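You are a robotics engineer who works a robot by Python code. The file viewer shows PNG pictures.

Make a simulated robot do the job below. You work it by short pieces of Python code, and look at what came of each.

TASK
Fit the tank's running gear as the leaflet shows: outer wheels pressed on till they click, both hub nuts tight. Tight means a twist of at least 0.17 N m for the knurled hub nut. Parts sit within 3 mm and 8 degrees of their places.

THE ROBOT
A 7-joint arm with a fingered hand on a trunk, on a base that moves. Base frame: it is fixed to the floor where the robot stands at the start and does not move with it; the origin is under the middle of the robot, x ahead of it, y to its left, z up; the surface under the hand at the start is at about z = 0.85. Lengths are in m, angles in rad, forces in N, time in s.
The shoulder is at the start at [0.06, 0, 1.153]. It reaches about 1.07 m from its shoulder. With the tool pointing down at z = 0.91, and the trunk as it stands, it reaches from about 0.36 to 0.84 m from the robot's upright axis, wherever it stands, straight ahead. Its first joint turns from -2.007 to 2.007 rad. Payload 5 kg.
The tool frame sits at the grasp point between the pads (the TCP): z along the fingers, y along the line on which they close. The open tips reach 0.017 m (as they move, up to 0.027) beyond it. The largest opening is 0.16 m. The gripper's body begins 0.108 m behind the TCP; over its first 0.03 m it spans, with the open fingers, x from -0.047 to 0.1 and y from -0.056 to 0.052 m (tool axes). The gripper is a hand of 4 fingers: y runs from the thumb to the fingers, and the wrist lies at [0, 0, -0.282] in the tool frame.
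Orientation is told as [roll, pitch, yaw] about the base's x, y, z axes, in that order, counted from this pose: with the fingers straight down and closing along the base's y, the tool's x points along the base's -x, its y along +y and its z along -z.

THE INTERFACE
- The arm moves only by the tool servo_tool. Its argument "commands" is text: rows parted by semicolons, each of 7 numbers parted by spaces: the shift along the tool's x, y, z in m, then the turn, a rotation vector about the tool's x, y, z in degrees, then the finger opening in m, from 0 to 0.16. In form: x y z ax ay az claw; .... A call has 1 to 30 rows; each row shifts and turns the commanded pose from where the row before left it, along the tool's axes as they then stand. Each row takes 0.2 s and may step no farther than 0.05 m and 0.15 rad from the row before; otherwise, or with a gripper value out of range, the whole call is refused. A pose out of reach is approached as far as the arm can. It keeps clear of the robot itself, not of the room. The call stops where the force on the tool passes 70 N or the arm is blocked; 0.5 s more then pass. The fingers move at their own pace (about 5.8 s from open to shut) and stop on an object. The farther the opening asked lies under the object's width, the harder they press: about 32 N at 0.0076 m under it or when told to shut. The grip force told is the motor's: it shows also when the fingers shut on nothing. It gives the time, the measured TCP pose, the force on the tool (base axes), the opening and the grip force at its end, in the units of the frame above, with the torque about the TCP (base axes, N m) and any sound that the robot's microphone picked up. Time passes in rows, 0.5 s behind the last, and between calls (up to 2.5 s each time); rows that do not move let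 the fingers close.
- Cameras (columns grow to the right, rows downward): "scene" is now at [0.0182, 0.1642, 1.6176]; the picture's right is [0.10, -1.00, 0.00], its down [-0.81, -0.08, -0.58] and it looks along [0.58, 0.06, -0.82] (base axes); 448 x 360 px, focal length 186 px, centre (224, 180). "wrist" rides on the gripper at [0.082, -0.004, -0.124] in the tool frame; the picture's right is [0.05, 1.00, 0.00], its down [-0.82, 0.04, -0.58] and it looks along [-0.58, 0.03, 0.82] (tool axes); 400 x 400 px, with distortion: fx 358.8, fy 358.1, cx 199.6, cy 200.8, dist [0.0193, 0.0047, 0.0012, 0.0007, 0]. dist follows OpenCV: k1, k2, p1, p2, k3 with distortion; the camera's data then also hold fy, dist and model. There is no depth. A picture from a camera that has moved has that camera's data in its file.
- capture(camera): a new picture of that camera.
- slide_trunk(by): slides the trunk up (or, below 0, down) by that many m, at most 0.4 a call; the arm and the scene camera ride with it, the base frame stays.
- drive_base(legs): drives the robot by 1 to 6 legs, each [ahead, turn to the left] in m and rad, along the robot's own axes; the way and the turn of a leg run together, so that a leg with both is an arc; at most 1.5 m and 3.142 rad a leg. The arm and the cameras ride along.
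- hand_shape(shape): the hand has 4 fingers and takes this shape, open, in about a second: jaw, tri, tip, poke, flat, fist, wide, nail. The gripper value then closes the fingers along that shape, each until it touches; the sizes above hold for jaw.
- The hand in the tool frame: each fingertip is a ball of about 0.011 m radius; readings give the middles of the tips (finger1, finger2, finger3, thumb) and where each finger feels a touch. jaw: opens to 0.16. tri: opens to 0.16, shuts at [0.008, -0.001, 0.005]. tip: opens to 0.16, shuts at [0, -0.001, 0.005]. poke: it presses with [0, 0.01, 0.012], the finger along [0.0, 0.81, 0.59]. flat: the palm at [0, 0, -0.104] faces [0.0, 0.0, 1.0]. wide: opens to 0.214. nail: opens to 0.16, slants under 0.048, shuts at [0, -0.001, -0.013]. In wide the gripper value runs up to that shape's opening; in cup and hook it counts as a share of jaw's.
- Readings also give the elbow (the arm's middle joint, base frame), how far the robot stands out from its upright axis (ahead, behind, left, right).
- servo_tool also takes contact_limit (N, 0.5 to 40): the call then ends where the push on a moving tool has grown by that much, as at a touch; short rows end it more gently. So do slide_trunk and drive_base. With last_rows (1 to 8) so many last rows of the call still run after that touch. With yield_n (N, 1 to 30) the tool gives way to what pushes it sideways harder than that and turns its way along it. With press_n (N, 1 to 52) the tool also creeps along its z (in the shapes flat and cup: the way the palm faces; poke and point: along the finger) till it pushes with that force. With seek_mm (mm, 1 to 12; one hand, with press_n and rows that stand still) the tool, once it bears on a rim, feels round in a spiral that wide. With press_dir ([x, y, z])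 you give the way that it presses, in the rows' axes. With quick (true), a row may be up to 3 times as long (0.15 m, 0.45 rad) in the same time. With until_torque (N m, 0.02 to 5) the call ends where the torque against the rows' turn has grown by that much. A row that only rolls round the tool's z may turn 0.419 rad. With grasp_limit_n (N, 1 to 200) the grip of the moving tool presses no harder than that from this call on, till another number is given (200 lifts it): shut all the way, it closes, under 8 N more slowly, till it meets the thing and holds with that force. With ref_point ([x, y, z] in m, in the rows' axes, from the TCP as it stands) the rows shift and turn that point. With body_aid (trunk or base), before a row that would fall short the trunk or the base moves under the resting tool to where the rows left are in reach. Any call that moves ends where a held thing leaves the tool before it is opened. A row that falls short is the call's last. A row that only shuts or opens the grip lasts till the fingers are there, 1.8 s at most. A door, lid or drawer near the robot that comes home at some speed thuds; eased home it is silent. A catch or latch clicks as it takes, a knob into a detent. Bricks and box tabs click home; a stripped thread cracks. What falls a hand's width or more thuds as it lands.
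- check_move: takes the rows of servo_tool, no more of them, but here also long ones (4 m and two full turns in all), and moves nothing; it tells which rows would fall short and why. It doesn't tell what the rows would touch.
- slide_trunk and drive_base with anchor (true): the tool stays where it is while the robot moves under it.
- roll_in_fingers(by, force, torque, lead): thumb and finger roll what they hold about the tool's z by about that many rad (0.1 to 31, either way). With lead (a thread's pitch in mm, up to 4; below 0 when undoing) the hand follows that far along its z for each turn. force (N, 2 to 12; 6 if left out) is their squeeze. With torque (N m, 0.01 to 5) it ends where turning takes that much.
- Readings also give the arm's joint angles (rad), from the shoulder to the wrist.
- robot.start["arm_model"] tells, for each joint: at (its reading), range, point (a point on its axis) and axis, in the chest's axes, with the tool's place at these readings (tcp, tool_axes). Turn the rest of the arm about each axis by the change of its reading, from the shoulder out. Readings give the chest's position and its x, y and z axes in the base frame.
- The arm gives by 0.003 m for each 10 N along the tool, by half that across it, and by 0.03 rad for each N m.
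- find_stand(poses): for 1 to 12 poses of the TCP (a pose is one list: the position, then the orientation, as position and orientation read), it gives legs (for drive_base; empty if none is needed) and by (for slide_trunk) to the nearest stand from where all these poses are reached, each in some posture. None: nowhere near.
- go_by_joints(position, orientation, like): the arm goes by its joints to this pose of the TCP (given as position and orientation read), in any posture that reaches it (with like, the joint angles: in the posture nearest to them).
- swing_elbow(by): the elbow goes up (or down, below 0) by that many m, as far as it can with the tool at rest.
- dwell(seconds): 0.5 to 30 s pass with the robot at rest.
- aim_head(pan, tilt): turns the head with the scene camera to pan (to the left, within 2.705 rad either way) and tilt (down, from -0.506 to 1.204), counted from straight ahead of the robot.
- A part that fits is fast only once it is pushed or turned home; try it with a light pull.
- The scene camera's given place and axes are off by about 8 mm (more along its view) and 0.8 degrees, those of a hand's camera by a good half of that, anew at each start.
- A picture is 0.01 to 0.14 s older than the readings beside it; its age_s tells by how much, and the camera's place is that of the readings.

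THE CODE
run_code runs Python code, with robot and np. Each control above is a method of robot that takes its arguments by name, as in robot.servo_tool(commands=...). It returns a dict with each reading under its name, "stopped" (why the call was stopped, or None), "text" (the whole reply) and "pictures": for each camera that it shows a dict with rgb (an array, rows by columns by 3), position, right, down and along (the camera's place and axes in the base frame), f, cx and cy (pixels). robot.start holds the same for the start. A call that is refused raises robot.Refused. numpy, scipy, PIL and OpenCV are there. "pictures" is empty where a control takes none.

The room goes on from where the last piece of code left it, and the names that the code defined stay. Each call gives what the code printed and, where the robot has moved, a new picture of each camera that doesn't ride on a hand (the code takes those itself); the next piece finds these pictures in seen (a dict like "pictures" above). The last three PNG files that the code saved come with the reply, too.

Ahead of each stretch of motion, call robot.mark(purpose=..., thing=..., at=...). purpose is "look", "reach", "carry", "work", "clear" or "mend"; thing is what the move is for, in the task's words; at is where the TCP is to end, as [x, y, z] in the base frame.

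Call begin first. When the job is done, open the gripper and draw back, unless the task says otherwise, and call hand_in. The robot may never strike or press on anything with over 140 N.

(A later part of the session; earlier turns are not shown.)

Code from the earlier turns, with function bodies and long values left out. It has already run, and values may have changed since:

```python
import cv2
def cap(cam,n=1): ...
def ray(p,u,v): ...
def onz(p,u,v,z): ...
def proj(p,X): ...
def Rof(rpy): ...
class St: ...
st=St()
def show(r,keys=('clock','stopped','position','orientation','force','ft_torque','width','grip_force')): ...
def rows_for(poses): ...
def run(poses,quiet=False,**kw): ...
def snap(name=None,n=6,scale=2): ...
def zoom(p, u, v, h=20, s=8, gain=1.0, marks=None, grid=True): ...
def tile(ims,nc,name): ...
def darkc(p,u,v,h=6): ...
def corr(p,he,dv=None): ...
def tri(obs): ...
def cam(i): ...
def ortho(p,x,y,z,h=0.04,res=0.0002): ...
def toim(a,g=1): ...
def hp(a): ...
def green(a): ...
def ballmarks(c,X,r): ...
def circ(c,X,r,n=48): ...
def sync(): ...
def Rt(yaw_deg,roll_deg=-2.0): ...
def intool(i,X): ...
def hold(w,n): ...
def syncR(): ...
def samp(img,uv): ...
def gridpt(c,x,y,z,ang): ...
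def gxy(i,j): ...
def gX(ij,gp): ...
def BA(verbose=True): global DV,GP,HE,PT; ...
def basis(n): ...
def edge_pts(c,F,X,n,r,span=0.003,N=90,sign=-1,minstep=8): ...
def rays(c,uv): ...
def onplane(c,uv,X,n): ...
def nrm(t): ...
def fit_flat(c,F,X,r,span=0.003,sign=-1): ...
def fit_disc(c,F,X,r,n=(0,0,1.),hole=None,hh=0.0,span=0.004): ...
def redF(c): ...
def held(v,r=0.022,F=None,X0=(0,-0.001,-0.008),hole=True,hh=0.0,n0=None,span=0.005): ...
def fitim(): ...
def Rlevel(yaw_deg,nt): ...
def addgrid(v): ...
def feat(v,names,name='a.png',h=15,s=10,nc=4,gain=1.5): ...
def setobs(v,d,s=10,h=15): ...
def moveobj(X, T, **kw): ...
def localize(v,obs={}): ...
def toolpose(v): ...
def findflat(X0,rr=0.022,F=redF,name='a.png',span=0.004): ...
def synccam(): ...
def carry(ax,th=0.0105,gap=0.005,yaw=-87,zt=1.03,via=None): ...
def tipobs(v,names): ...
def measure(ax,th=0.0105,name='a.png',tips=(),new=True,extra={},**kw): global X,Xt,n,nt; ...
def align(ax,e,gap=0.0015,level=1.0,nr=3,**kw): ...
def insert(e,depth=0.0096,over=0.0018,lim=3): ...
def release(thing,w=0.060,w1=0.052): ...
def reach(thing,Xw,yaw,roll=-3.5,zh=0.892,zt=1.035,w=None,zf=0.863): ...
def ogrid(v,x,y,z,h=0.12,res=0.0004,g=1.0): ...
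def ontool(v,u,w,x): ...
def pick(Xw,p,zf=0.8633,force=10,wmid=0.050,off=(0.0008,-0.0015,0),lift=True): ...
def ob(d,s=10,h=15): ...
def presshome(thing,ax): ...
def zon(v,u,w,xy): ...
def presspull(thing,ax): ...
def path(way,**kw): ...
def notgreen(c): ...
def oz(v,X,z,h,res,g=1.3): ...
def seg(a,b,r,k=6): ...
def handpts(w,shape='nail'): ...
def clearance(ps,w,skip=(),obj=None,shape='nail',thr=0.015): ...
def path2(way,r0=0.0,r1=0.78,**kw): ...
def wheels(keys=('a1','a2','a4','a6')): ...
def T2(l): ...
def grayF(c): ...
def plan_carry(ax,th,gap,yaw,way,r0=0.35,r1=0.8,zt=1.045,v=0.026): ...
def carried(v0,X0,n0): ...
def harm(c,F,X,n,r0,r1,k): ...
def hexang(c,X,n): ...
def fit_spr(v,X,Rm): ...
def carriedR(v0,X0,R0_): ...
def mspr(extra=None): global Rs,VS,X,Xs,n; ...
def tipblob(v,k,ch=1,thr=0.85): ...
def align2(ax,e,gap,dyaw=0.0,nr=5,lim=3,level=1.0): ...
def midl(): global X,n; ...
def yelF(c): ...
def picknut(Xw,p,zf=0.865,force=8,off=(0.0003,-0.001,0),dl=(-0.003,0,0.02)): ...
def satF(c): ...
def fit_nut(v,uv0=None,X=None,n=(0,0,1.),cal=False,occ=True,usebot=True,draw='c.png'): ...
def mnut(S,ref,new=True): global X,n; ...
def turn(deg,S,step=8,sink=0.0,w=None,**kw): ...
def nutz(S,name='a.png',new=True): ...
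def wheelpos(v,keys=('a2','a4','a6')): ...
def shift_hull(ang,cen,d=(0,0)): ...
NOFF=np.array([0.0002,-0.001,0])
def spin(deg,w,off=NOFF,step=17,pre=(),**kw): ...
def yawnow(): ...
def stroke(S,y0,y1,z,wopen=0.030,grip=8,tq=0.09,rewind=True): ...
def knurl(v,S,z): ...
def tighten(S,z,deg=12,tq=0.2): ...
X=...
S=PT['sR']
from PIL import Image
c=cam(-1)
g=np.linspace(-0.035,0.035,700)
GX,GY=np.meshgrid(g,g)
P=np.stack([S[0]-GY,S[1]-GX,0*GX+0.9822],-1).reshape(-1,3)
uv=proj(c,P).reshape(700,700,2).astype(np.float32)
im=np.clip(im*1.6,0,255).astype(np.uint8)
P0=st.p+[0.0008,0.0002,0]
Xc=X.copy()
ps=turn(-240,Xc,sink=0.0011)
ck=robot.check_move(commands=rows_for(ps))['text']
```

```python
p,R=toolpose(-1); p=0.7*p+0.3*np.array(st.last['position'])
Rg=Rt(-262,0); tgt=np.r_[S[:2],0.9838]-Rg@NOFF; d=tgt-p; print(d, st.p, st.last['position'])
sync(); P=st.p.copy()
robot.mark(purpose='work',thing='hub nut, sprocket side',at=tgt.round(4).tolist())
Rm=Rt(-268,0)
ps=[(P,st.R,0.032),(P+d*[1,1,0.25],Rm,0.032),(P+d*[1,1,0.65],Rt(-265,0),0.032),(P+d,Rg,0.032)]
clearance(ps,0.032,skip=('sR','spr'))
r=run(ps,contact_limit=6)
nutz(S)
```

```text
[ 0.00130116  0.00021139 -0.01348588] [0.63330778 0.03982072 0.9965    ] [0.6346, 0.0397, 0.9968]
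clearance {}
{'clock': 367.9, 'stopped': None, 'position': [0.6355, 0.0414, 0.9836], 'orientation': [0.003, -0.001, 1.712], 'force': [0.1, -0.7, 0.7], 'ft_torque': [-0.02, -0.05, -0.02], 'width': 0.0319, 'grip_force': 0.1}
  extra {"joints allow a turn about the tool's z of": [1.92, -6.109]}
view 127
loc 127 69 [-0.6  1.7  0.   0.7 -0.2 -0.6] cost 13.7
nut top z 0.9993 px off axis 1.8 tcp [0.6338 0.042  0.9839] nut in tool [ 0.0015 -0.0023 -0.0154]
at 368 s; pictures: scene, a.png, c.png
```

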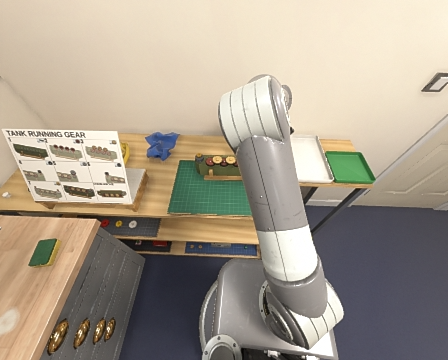

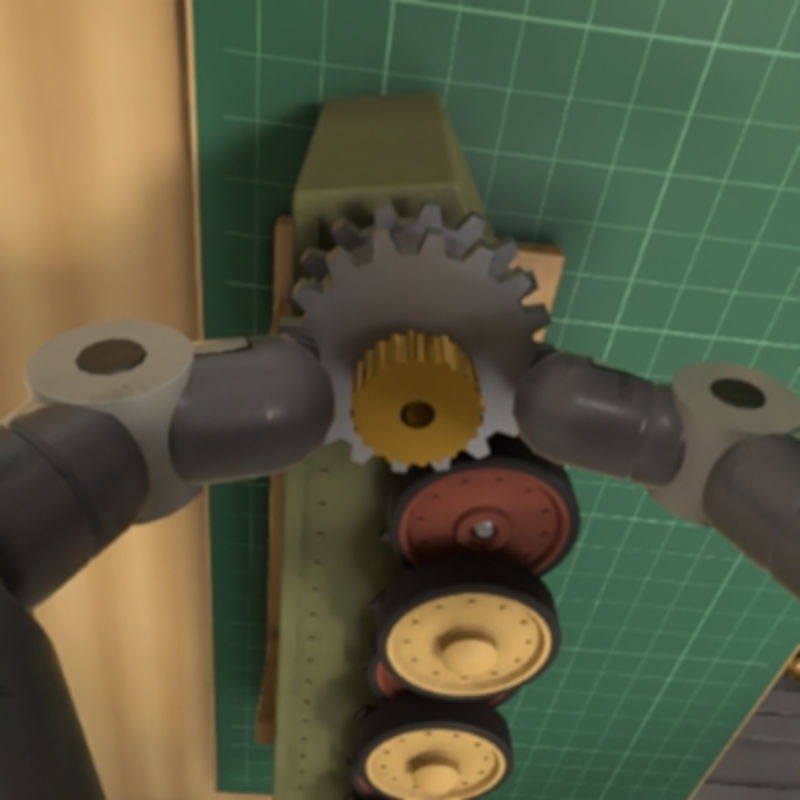

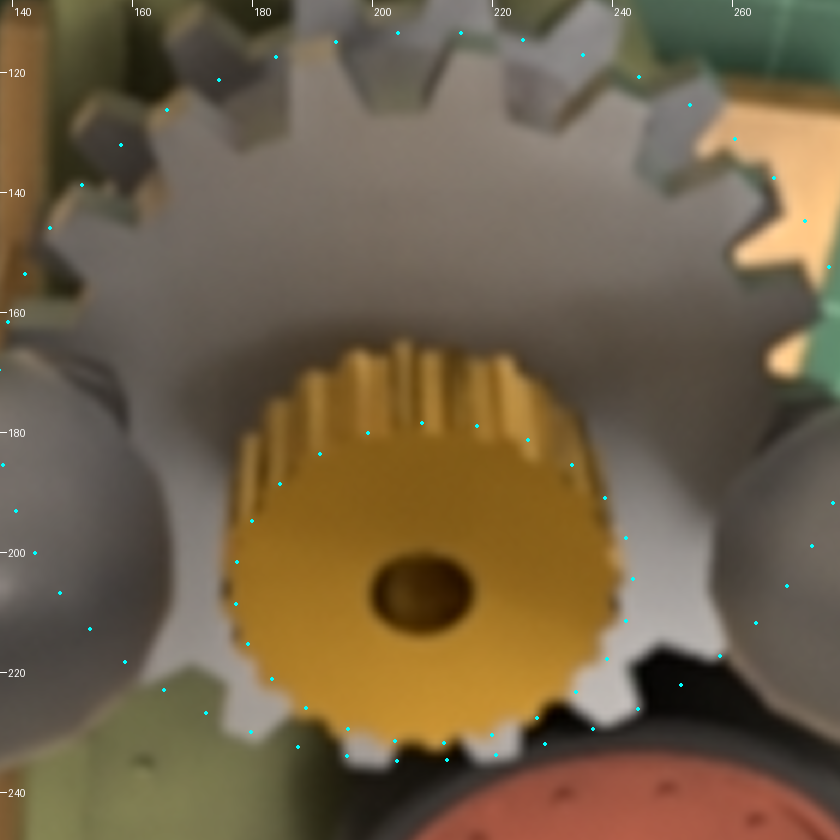

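```python
r=stroke(S,-34,-280,0.9836,tq=0.07)
nutz(S)
```

```text
{'clock': 371.4, 'stopped': None, 'position': [0.6358, 0.0417, 0.9842], 'orientation': [-0.002, -0.004, -0.599], 'force': [-0.9, -0.5, 0.3], 'ft_torque': [0.02, -0.02, 0.03], 'width': 0.0305, 'grip_force': 0.1}
  extra {"joints allow a turn about the tool's z of": [5.934, -2.094]}
view 128
loc 128 21 [ 0.2 -0.1  0.3 -0.8 -0.3  0.7] cost 3.7
nut top z 0.9992 px off axis 1.4 tcp [0.6369 0.0415 0.9838] nut in tool [ 0.0005 -0.0008 -0.0154]
corr mm [-0.1 -0.1 -0.3]
{'clock': 376.0, 'stopped': None, 'position': [0.6338, 0.0423, 0.9836], 'orientation': [0.007, -0.003, 1.395], 'force': [0.3, -2.6, -0.5], 'ft_torque': [0.04, 0.03, -0.01], 'width': 0.0177, 'grip_force': 7.9}
  extra {'touch': [None, [-0.0006, 0.0107, -0.0117], None, [0.0011, -0.0139, -0.0137]], "joints allow a turn about the tool's z of": [1.571, -6.283]}
view 129
loc 129 35 [ 0.8  0.  -0.9 -1.5 -1.9  6.4] cost 11.8
nut top z 0.9991 px off axis 0.1 tcp [0.6337 0.042  0.9839] nut in tool [ 0.0009 -0.0021 -0.0152]
at 376 s; pictures: scene, a.png, c.png
```

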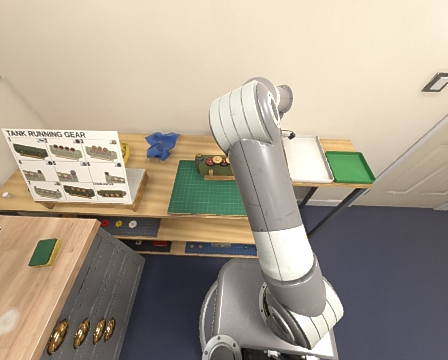

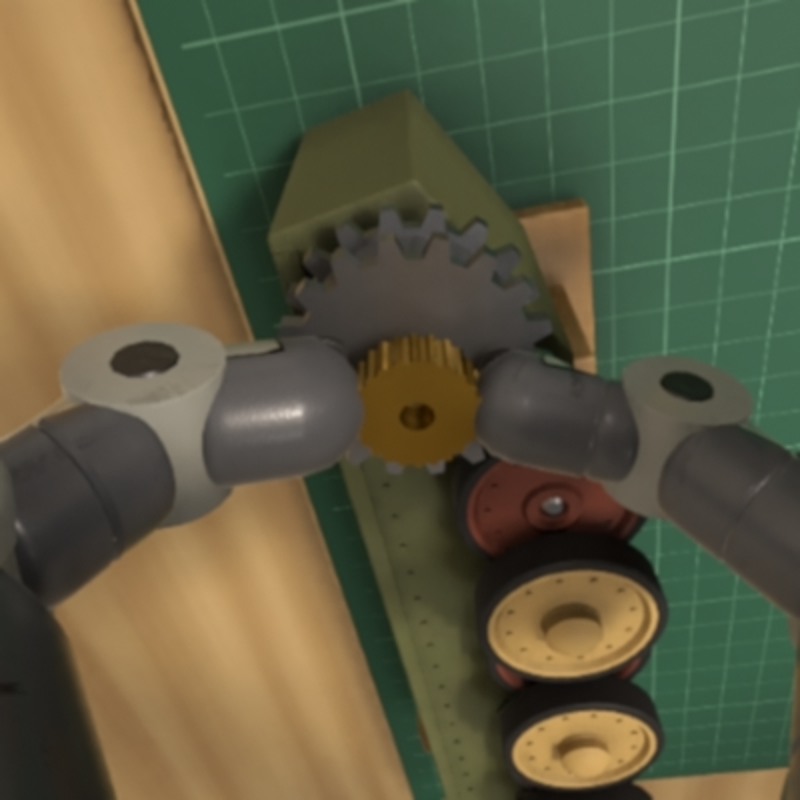

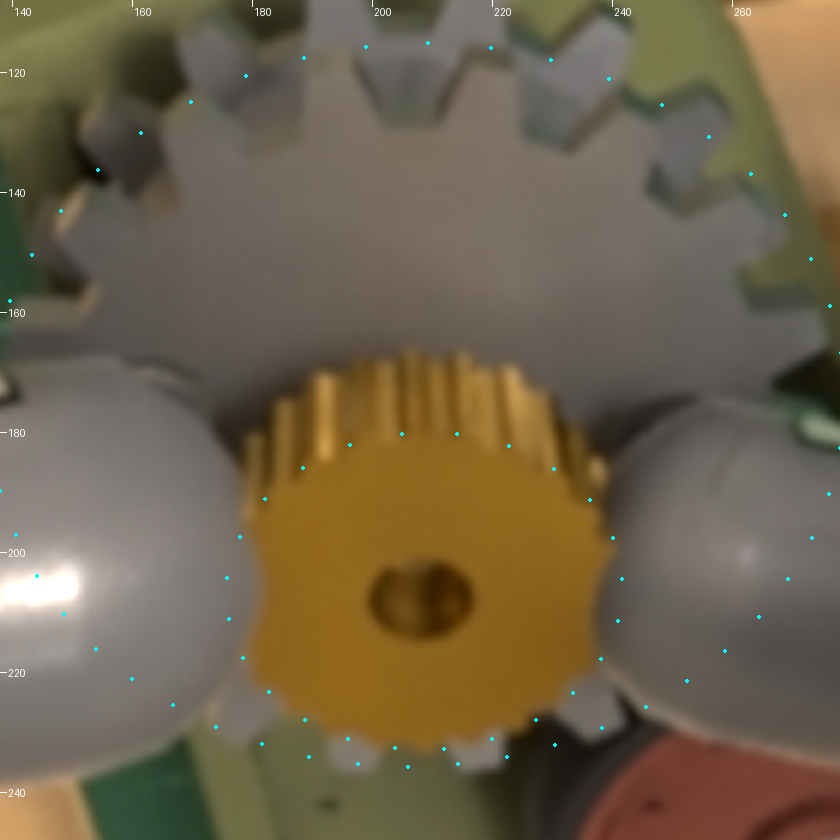

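```python
for i in range(2):
    r=stroke(S,-34,-280,0.9836,tq=0.07)
    if r['stopped'] or 'heard' in r: break
nutz(S)
```

```text
{'clock': 380.5, 'stopped': None, 'position': [0.638, 0.0411, 0.9842], 'orientation': [0.0, 0.0, -0.588], 'force': [0.1, 0.4, 0.7], 'ft_torque': [-0.04, 0.03, 0.01], 'width': 0.0306, 'grip_force': 0.1}
  extra {"joints allow a turn about the tool's z of": [5.934, -2.094]}
view 130
loc 130 20 [-0.5 -0.4 -0.4 -0.2  0.3  0.5] cost 4.3
nut top z 0.9991 px off axis 1.4 tcp [0.6371 0.042  0.9845] nut in tool [ 0.0005 -0.0013 -0.0146]
corr mm [-0.9 -0.3 -0.8]
{'clock': 385.3, 'stopped': None, 'position': [0.6341, 0.0404, 0.9825], 'orientation': [0.001, -0.001, 1.392], 'force': [3.7, -0.9, 0.7], 'ft_torque': [0.0, 0.05, 0.03], 'width': 0.0181, 'grip_force': 7.9}
  extra {'touch': [None, [0.0, 0.0097, -0.0119], None, [0.0002, -0.0141, -0.0137]], "joints allow a turn about the tool's z of": [1.571, -6.283]}
{'clock': 389.8, 'stopped': None, 'position': [0.6363, 0.0416, 0.9838], 'orientation': [-0.001, 0.001, -0.588], 'force': [0.0, 0.3, 0.7], 'ft_torque': [0.0, -0.01, 0.0], 'width': 0.0303, 'grip_force': 0.1}
  extra {"joints allow a turn about the tool's z of": [5.934, -2.094]}
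view 131
loc 131 21 [-0.3  0.6 -0.9  1.4  0.2  0.6] cost 5.9
nut top z 0.9983 px off axis 1.2 tcp [0.6359 0.0422 0.9837] nut in tool [-0.0006 -0.0008 -0.0146]
corr mm [ 0.4 -0.5 -0.1]
{'clock': 394.5, 'stopped': None, 'position': [0.6355, 0.0408, 0.9827], 'orientation': [0.005, 0.001, 1.386], 'force': [2.6, 0.4, 0.4], 'ft_torque': [-0.02, 0.06, 0.01], 'width': 0.0182, 'grip_force': 8.3}
  extra {'touch': [None, [0.0001, 0.0094, -0.0117], None, [-0.0002, -0.013, -0.0141]], "joints allow a turn about the tool's z of": [1.571, -6.283]}
view 132
loc 132 33 [ 1.4  0.6 -0.5 -1.7 -2.3 -0.5] cost 9.9
nut top z 0.9977 px off axis 0.6 tcp [0.6338 0.0419 0.9827] nut in tool [ 0.0008 -0.0018 -0.015 ]
at 394 s; pictures: scene, a.png, c.png
```

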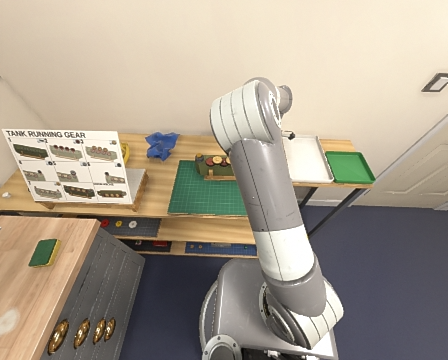

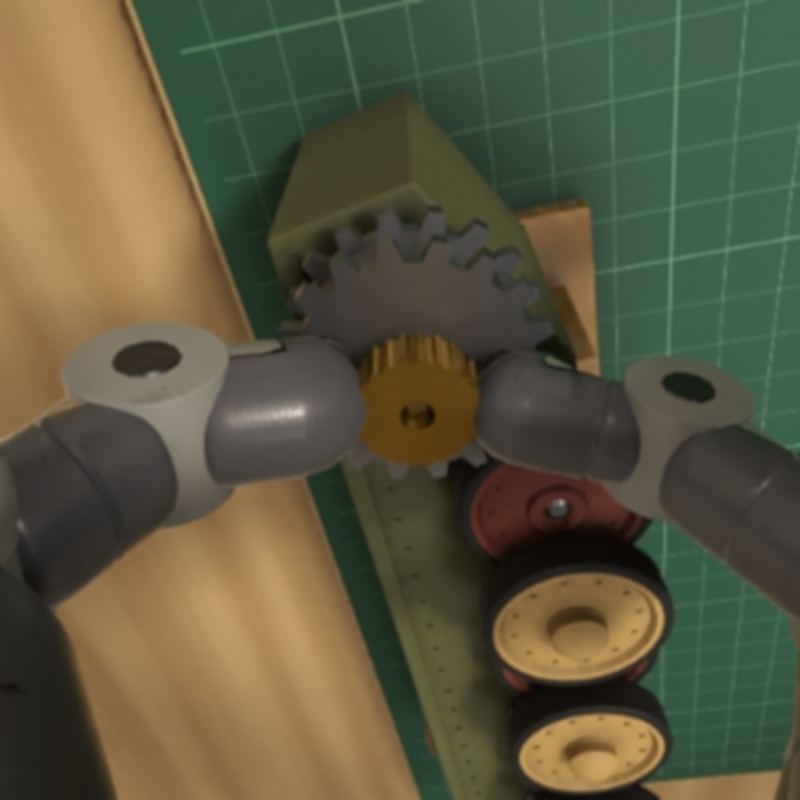

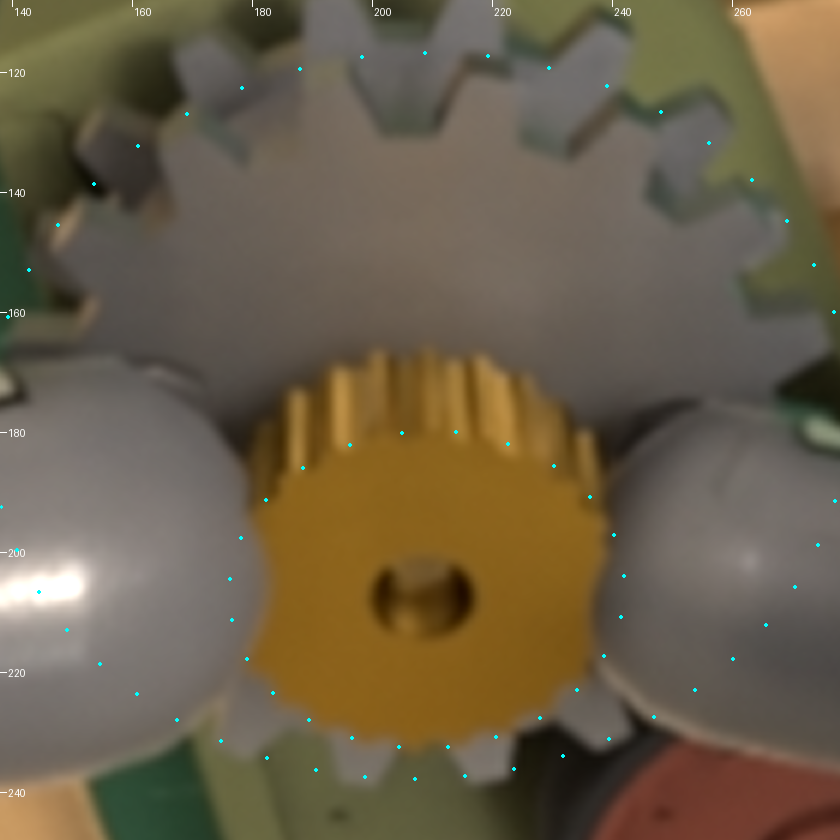

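```python
for i in range(3):
    r=stroke(S,-34,-280,0.9837,tq=0.07)
    if r['stopped'] or 'heard' in r: break
nutz(S); print(yawnow())
```

```text
{'clock': 399.0, 'stopped': None, 'position': [0.6348, 0.0414, 0.9828], 'orientation': [0.0, 0.001, -0.584], 'force': [0.5, -0.6, 0.9], 'ft_torque': [0.0, -0.03, 0.0], 'width': 0.0308, 'grip_force': 0.0}
  extra {"joints allow a turn about the tool's z of": [5.934, -2.094]}
view 133
loc 133 21 [ 0.4 -0.6  0.1 -0.8 -0.6  0.2] cost 4.5
nut top z 0.9969 px off axis 2.1 tcp [0.6356 0.0422 0.9825] nut in tool [-0.0009 -0.0004 -0.0144]
corr mm [ 1.1 -0.5  1.1]
{'clock': 403.7, 'stopped': None, 'position': [0.6363, 0.0414, 0.9839], 'orientation': [0.008, 0.0, 1.388], 'force': [-0.1, 0.3, 0.2], 'ft_torque': [-0.02, 0.0, 0.03], 'width': 0.0174, 'grip_force': 8.2}
  extra {'touch': [None, [-0.0004, 0.0105, -0.0117], None, [0.0015, -0.0122, -0.0129]], "joints allow a turn about the tool's z of": [1.571, -6.283]}
{'clock': 408.1, 'stopped': None, 'position': [0.6368, 0.0405, 0.9841], 'orientation': [-0.001, -0.001, -0.58], 'force': [0.1, 0.1, 0.8], 'ft_torque': [0.0, -0.01, 0.0], 'width': 0.0307, 'grip_force': 0.0}
  extra {"joints allow a turn about the tool's z of": [5.934, -2.094]}
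view 134
loc 134 21 [ 0.9 -0.2  0.1 -0.5 -1.2  0.3] cost 4.6
nut top z 0.9967 px off axis 0.7 tcp [0.6372 0.0416 0.9846] nut in tool [ 0.0007 -0.0012 -0.0121]
corr mm [-0.6  0.2 -0.7]
{'clock': 413.1, 'stopped': 'stopped in row 17: the torque grew by the amount asked; the commanded pose is now the measured one', 'position': [0.6357, 0.0406, 0.9831], 'orientation': [0.004, -0.001, 1.391], 'force': [0.4, 1.9, 0.8], 'ft_torque': [-0.01, 0.02, 0.07], 'width': 0.0191, 'grip_force': 8.0}
  extra {'touch': [None, [0.001, 0.0111, -0.012], None, [0.0008, -0.0128, -0.0143]], "joints allow a turn about the tool's z of": [1.571, -6.283], 'stopped in row 17': 'the torque grew by the amount asked; the commanded pose is now the measured one'}
view 135
loc 135 38 [ 1.4  0.1  0.5 -0.4 -0.7 -1.5] cost 10.6
nut top z 0.9962 px off axis 0.0 tcp [0.6344 0.0426 0.9832] nut in tool [ 0.0016 -0.0016 -0.013 ]
79.6984293026975
at 413 s; pictures: scene, a.png, c.png
```

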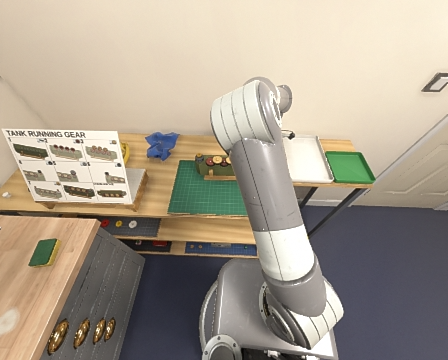

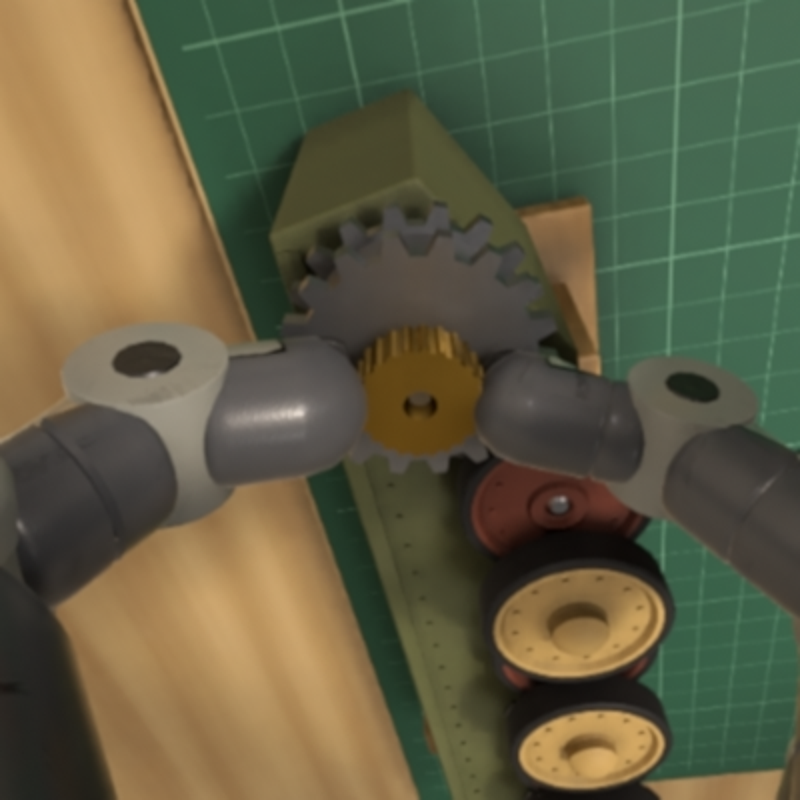

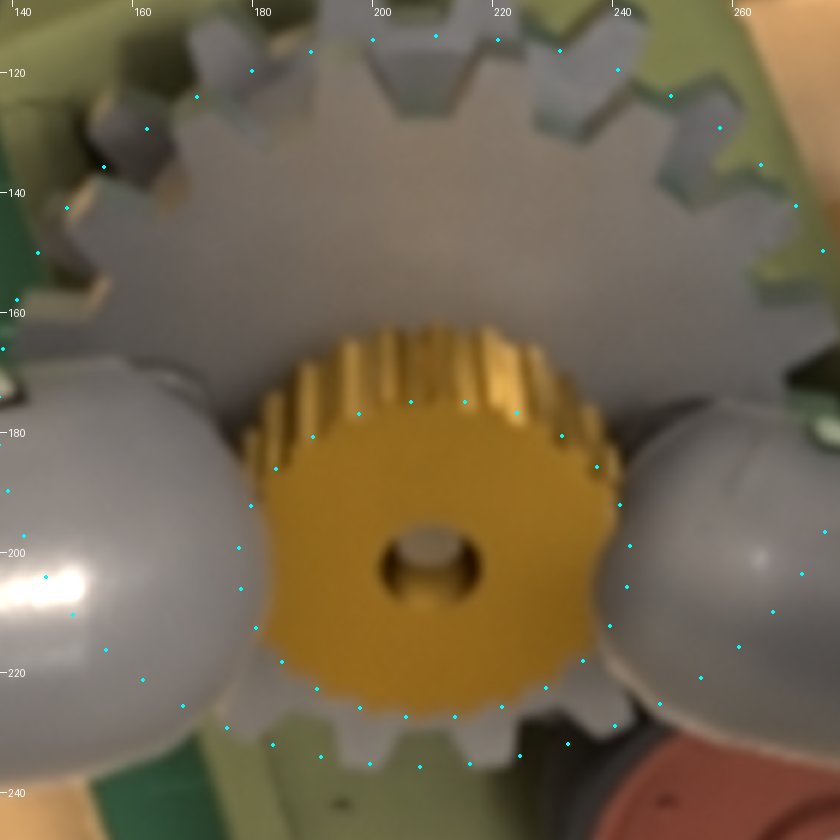

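```python
r=spin(-72,0.030,pre=(0.030,),step=20)
z=nutz(S)
p,R=toolpose(-1); c=cam(-1)
print(np.array(st.last['position']),p, yawnow())
```

```text
{'clock': 415.8, 'stopped': None, 'position': [0.6348, 0.0402, 0.9855], 'orientation': [0.004, -0.006, 2.65], 'force': [0.2, 0.4, -0.3], 'ft_torque': [0.03, 0.0, -0.03], 'width': 0.0308, 'grip_force': 0.1}
  extra {"joints allow a turn about the tool's z of": [2.967, -5.236]}
view 136
loc 136 86 [ 1.   2.1  0.1  1.2 -0.9 -0.7] cost 15.2
nut top z 0.997 px off axis 0.8 tcp [0.6342 0.04   0.9839] nut in tool [ 0.0009 -0.0016 -0.0131]
[0.6348 0.0402 0.9855] [0.6341536  0.04003644 0.98386795] 151.83381570966816
at 416 s; pictures: scene, a.png, c.png
```

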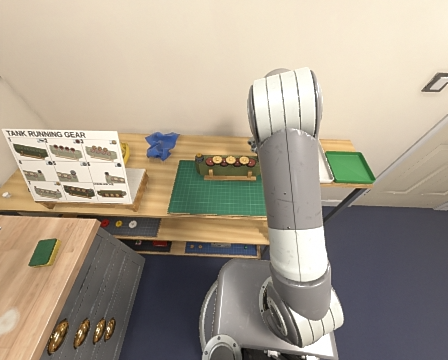

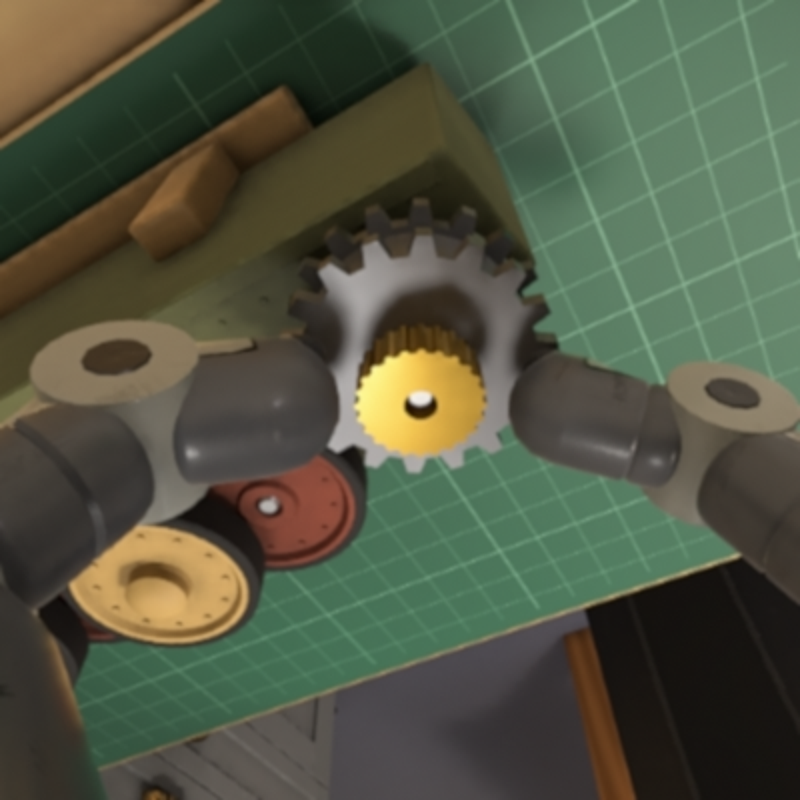

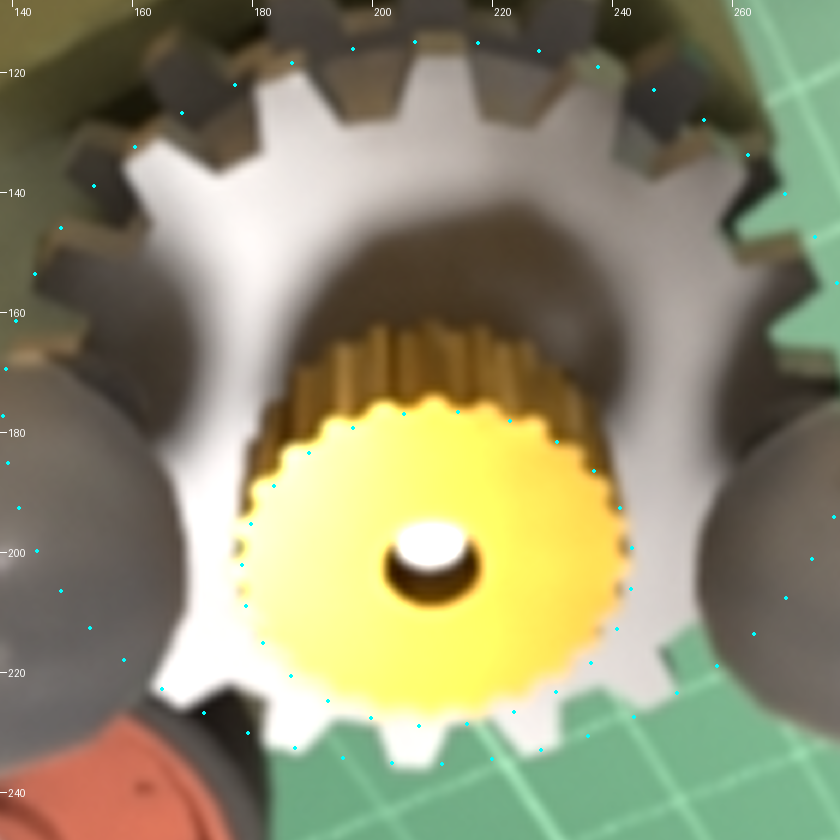

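```python
Xf,rf=fit_flat(c,yelF(c),np.r_[S[:2],0.9959],0.0118,0.0015); print(Xf,rf,R.T@(Xf-p))
N=np.r_[0.5*Xf[:2]+0.5*S[:2],0.9959]
Rg=Rt(-202,-3.5); tgt=N-Rg@[0.0004,-0.0018,-0.0133]; d=tgt-p; print('d mm',(d*1000).round(1))
robot.mark(purpose='work',thing='hub nut, sprocket side',at=tgt.round(4).tolist())
st.R=R; P=st.p+d
ps=[(P,Rg,0.030)]+[(P,Rg,0.0)]*6
clearance(ps,0.030,skip=('sR','spr'))
r=run(ps,grasp_limit_n=24)
print(r['fingertips']); nutz(S); print(knurl(-1,S,0.9959),yawnow())
```

```text
[0.63600537 0.04103343 0.9959    ] 0.011733752110659957 [ 0.00108555 -0.00171358 -0.01204485]
d mm [ 0.4 -1.4 -1.1]
clearance {}
{'clock': 418.3, 'stopped': None, 'position': [0.6367, 0.0388, 0.9839], 'orientation': [0.061, -0.001, 2.753], 'force': [-0.1, -0.2, 0.9], 'ft_torque': [-0.01, 0.0, 0.0], 'width': 0.0173, 'grip_force': 23.7}
  extra {'mean force': [0.16, 0.16, 1.17], 'touch': [None, [0.0003, 0.0107, -0.0138], None, [-0.0001, -0.0127, -0.014]], "joints allow a turn about the tool's z of": [2.967, -5.061]}
[[0.0301, 0.1012, 0.0015], [-0.0008, 0.018, -0.012], [-0.0296, 0.1003, 0.0028], [0.0006, -0.0218, -0.015]]
view 137
loc 137 81 [ 0.1  1.6 -0.2  0.6 -1.9 -1.6] cost 11.5
nut top z 0.9966 px off axis 0.6 tcp [0.635  0.0387 0.9825] nut in tool [-0.0001 -0.0015 -0.0142]
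(24, np.float64(5.0)) 157.73528099951565
at 418 s; pictures: scene, a.png, c.png
```

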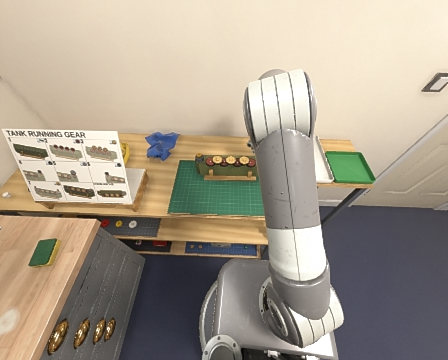

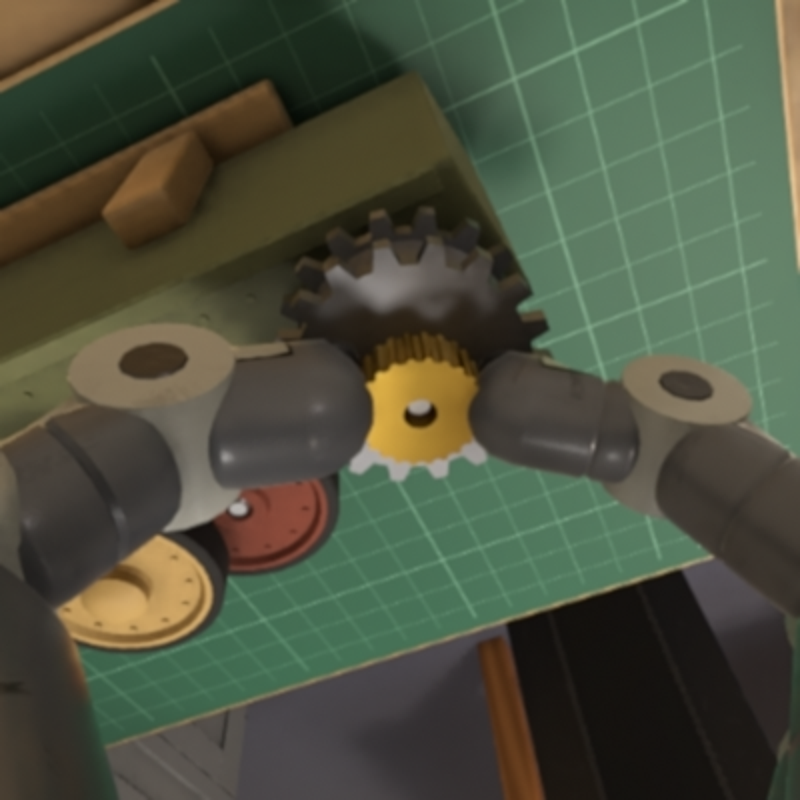

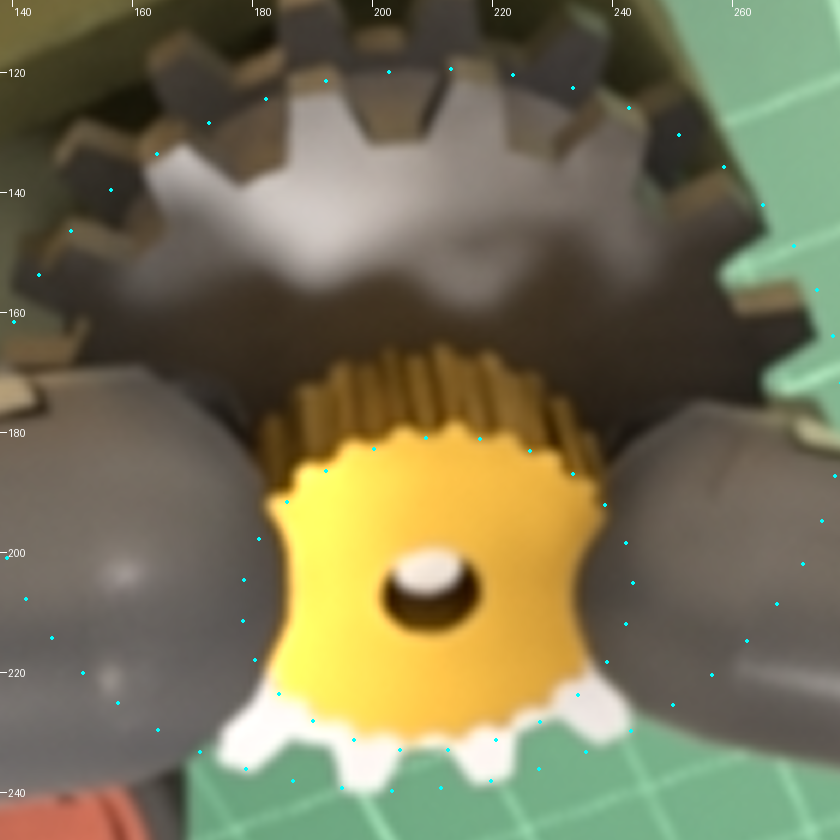

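```python
r=tighten(S,0.9959,24,0.24)
```

```text
arm [-0.0007 -0.002   0.    ]
{'clock': 419.8, 'stopped': 'stopped in row 5: the torque grew by the amount asked; the commanded pose is now the measured one', 'position': [0.6358, 0.0383, 0.9833], 'orientation': [0.058, -0.002, 2.566], 'force': [-0.6, -1.4, 1.3], 'ft_torque': [0.0, 0.01, 0.23], 'width': 0.0173, 'grip_force': 23.2}
  extra {'touch': [None, [-0.0007, 0.012, -0.013], None, [0.0002, -0.013, -0.0137]], "joints allow a turn about the tool's z of": [2.793, -5.236], 'stopped in row 5': 'the torque grew by the amount asked; the commanded pose is now the measured one'}
[[0.0298, 0.0946, 0.0051], [-0.0008, 0.018, -0.012], [-0.0301, 0.095, 0.004], [0.0006, -0.0218, -0.015]]
view 138
loc 138 85 [-0.8  1.  -0.5 -0.3 -0.4 -0.9] cost 11.6
nut top z 0.9972 px off axis 1.0 tcp [0.6343 0.0394 0.9829] nut in tool [ 0.0005 -0.0014 -0.0144]
knurl (24, np.float64(4.0)) yaw 147.0
at 420 s; pictures: scene, a.png, c.png
```

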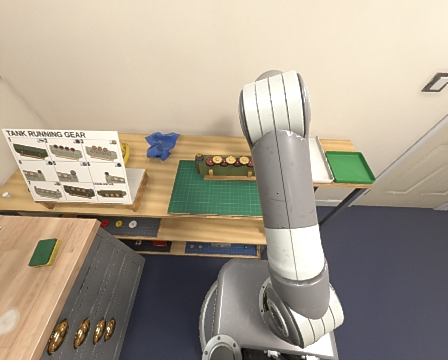

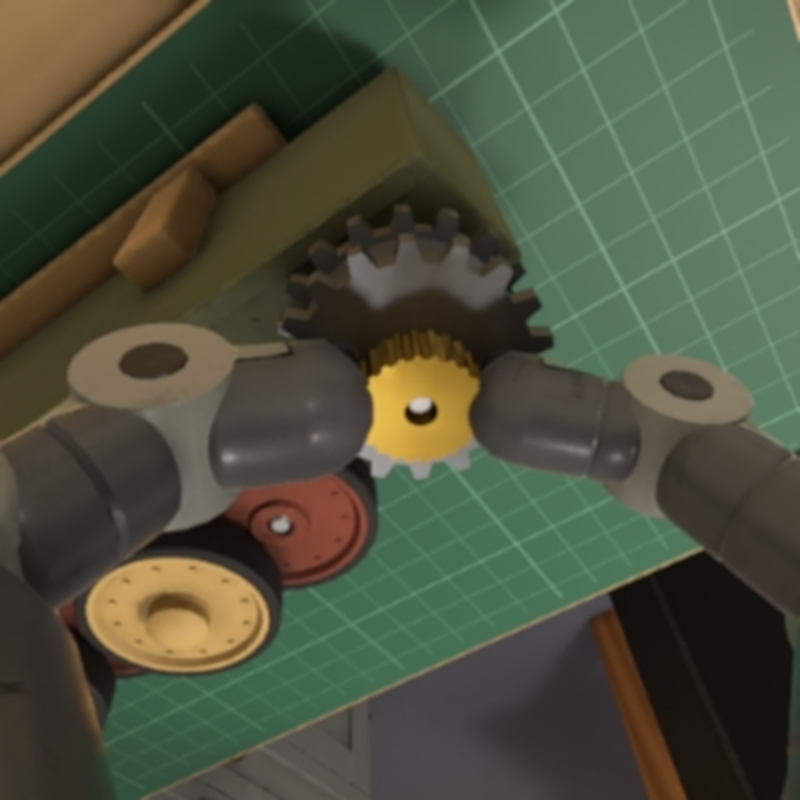

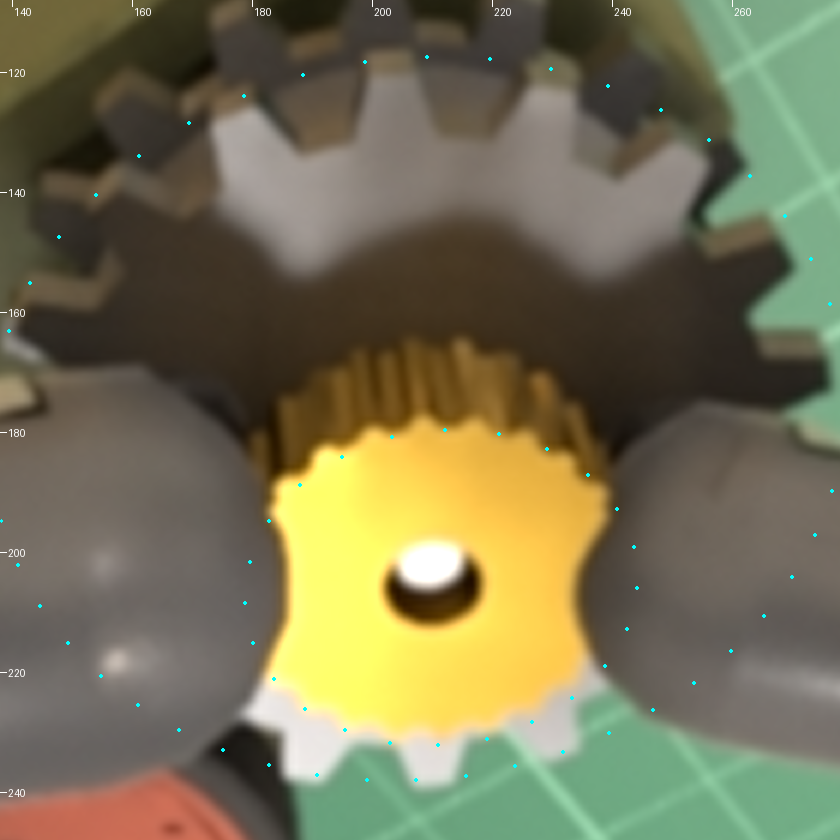

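```python
def rect(v,C,half=0.02,N_=400,gain=1.2):
    c=cam(v); g=np.linspace(-half,half,N_); GX,GY=np.meshgrid(g,g)
    P=np.stack([C[0]-GY,C[1]-GX,0*GX+C[2]],-1).reshape(-1,3); uv=proj(c,P).reshape(N_,N_,2).astype(np.float32)
    return np.clip(cv2.remap(c['rgb'],uv[...,0],uv[...,1],cv2.INTER_CUBIC)*gain,0,255).astype(np.uint8)
ims=[]
for v in (135,136,137,138):
    c=cam(v); Xf,rf=fit_flat(c,yelF(c),np.r_[S[:2],0.9959],0.0118,0.0015); print(v,Xf.round(4),knurl(v,S,0.9959))
    im=rect(v,Xf,0.016)
    for a in range(0,360,15):
        d=np.array([np.cos(np.radians(a)),np.sin(np.radians(a))]); cv2.line(im,tuple((200+d*120).astype(int).tolist()),tuple((200+d*135).astype(int).tolist()),(0,0,255),1)
    ims.append(im)
Image.fromarray(np.vstack([np.hstack(ims[:2]),np.hstack(ims[2:])])).save('b.png')
for v in range(104,123):
    p,R=toolpose(v)
    if np.linalg.norm(p[:2]-PT['sL'][:2])<0.01:
        try: print(v,p.round(4),round(np.degrees(np.arctan2(-R[0,1],R[1,1])),1),knurl(v,PT['sL'],0.9936))
        except Exception as ex: print(v,ex)
```

```text
135 [0.6359 0.0408 0.9959] (24, np.float64(4.2))
136 [0.636  0.041  0.9959] (24, np.float64(5.0))
137 [0.6362 0.041  0.9959] (24, np.float64(5.0))
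138 [0.6359 0.0412 0.9959] (24, np.float64(4.0))
104 [0.6047 0.3338 1.0256] -85.0 (24, np.float64(2.1))
105 [0.6022 0.3369 0.9824] 91.8 (24, np.float64(2.2))
106 [0.6054 0.3347 0.9806] -128.4 (28, np.float64(14.0))
107 [0.6029 0.3377 0.9812] 92.6 (24, np.float64(8.7))
108 [0.6033 0.3368 0.9826] 92.7 (24, np.float64(4.5))
109 [0.6053 0.3345 0.9804] -128.5 (20, np.float64(13.0))
110 [0.6025 0.3369 0.9816] 92.2 (24, np.float64(3.1))
111 [0.6033 0.3369 0.979 ] 92.4 (24, np.float64(4.9))
112 [0.6058 0.3349 0.9863] -128.8 (20, np.float64(13.2))
113 [0.6071 0.3379 0.9792] -57.4 (24, np.float64(13.1))
114 [0.6073 0.3384 0.9795] -57.6 (24, np.float64(13.4))
115 [0.6055 0.3376 0.9801] -57.6 (24, np.float64(13.2))
116 [0.6066 0.3376 0.9803] -57.7 (24, np.float64(13.3))
117 [0.6069 0.3373 0.9807] -69.5 (24, np.float64(8.8))
118 [0.607  0.3369 0.9805] -74.0 (24, np.float64(5.8))
119 [0.607  0.3364 0.9808] -84.0 (24, np.float64(12.5))
120 [0.6068 0.3365 1.0076] -84.6 (24, np.float64(12.3))
at 420 s; pictures: b.png
```

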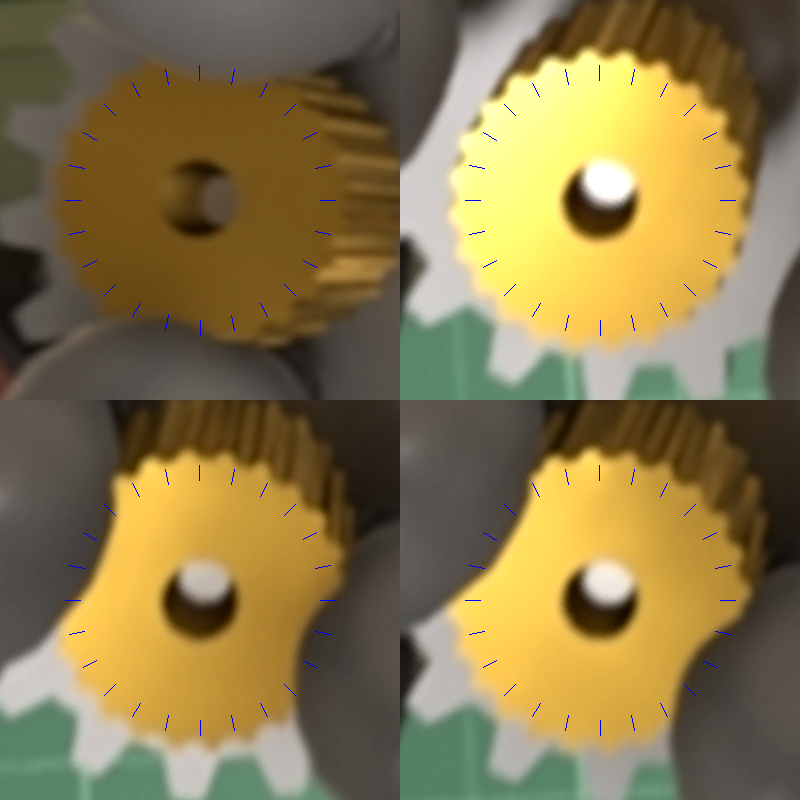

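```python
r=tighten(S,0.9959,5,0.09)
```

```text
arm [-0.0015 -0.0013  0.    ]
{'clock': 420.6, 'stopped': None, 'position': [0.6372, 0.0381, 0.9831], 'orientation': [0.059, 0.0, 2.478], 'force': [0.8, -0.6, 0.2], 'ft_torque': [0.0, 0.03, 0.24], 'width': 0.0173, 'grip_force': 23.9}
  extra {'touch': [None, [-0.0011, 0.0111, -0.0129], None, [0.0001, -0.0124, -0.0132]], "joints allow a turn about the tool's z of": [2.793, -5.411]}
[[0.0298, 0.0946, 0.0051], [-0.0008, 0.018, -0.012], [-0.0301, 0.095, 0.004], [0.0006, -0.0218, -0.015]]
view 139
loc 139 82 [ 0.4  0.5 -0.7 -0.5 -2.  -0.3] cost 10.7
nut top z 0.9971 px off axis 0.9 tcp [0.6349 0.039  0.9828] nut in tool [-0.0004 -0.0014 -0.0144]
knurl (24, np.float64(2.7)) yaw 142.0
at 421 s; pictures: scene, a.png, c.png
```

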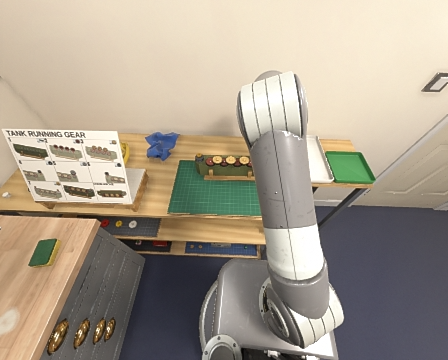

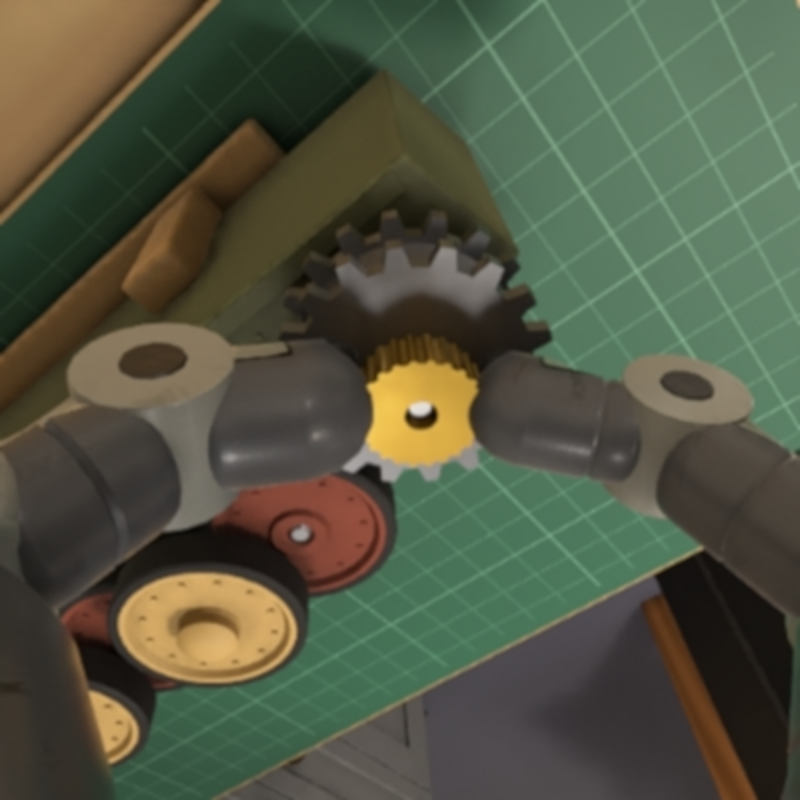

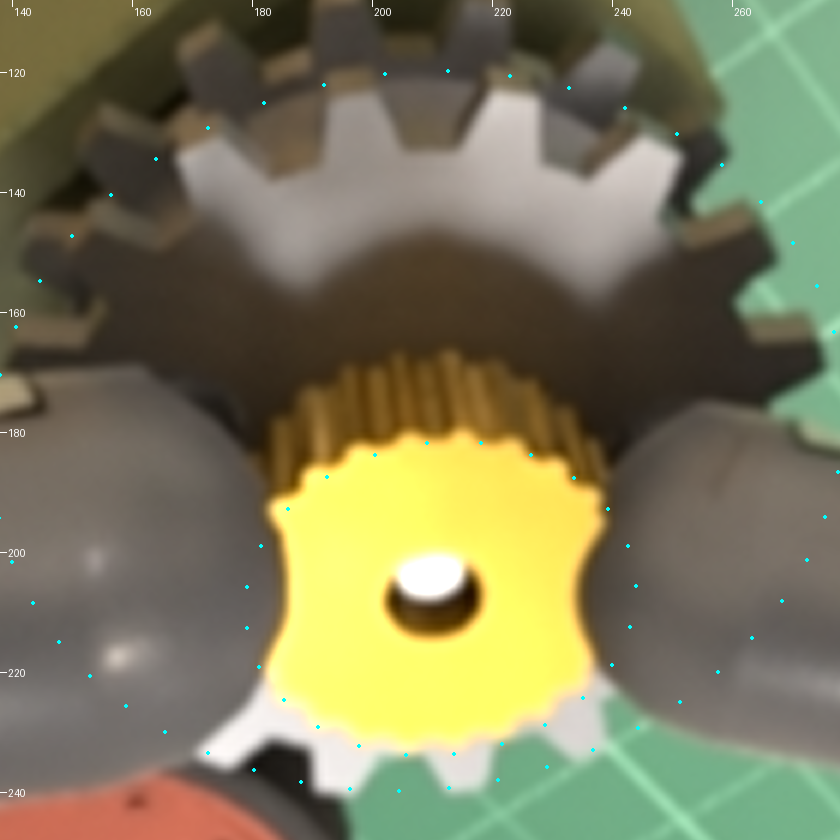

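```python
sync(); syncR(); P=st.p.copy(); E_=np.array([0.60,0.04,1.11])
robot.mark(purpose='clear',thing='hub nut, sprocket side',at=E_.tolist())
ps=[(P,st.R,0.036)]+[(P+[0,0,h],st.R,0.036) for h in (0.003,0.010,0.024,0.045)]+[(P+[-0.008,0,0.070],st.R,0.036),(P+[-0.020,0.001,0.096],st.R,0.036),(P+[-0.032,0.002,0.118],st.R,0.036),(E_,st.R,0.036)]
clearance(ps,0.036,skip=('sR','spr'))
ck=robot.check_move(commands=rows_for(ps))['text']; print(ck)
r=run(ps)
snap('a.png'); localize(-1)
```

```text
clearance {}
every row is in reach
fingertips at the last pose, as now bent (base frame): [[0.563, -0.052, 1.111], [0.588, 0.028, 1.122], [0.516, -0.015, 1.111], [0.613, 0.059, 1.123]]
{'clock': 423.6, 'stopped': None, 'position': [0.5991, 0.041, 1.1094], 'orientation': [0.057, 0.003, 2.47], 'force': [-1.3, 0.2, 0.7], 'ft_torque': [-0.01, -0.03, 0.0], 'width': 0.0365, 'grip_force': 0.0}
  extra {"joints allow a turn about the tool's z of": [2.793, -5.061]}
view 140
loc 140 130 [ 0.9  1.2 -0.6  2.  -3.2 -1.3] cost 16.2
at 424 s; pictures: scene, a.png
```

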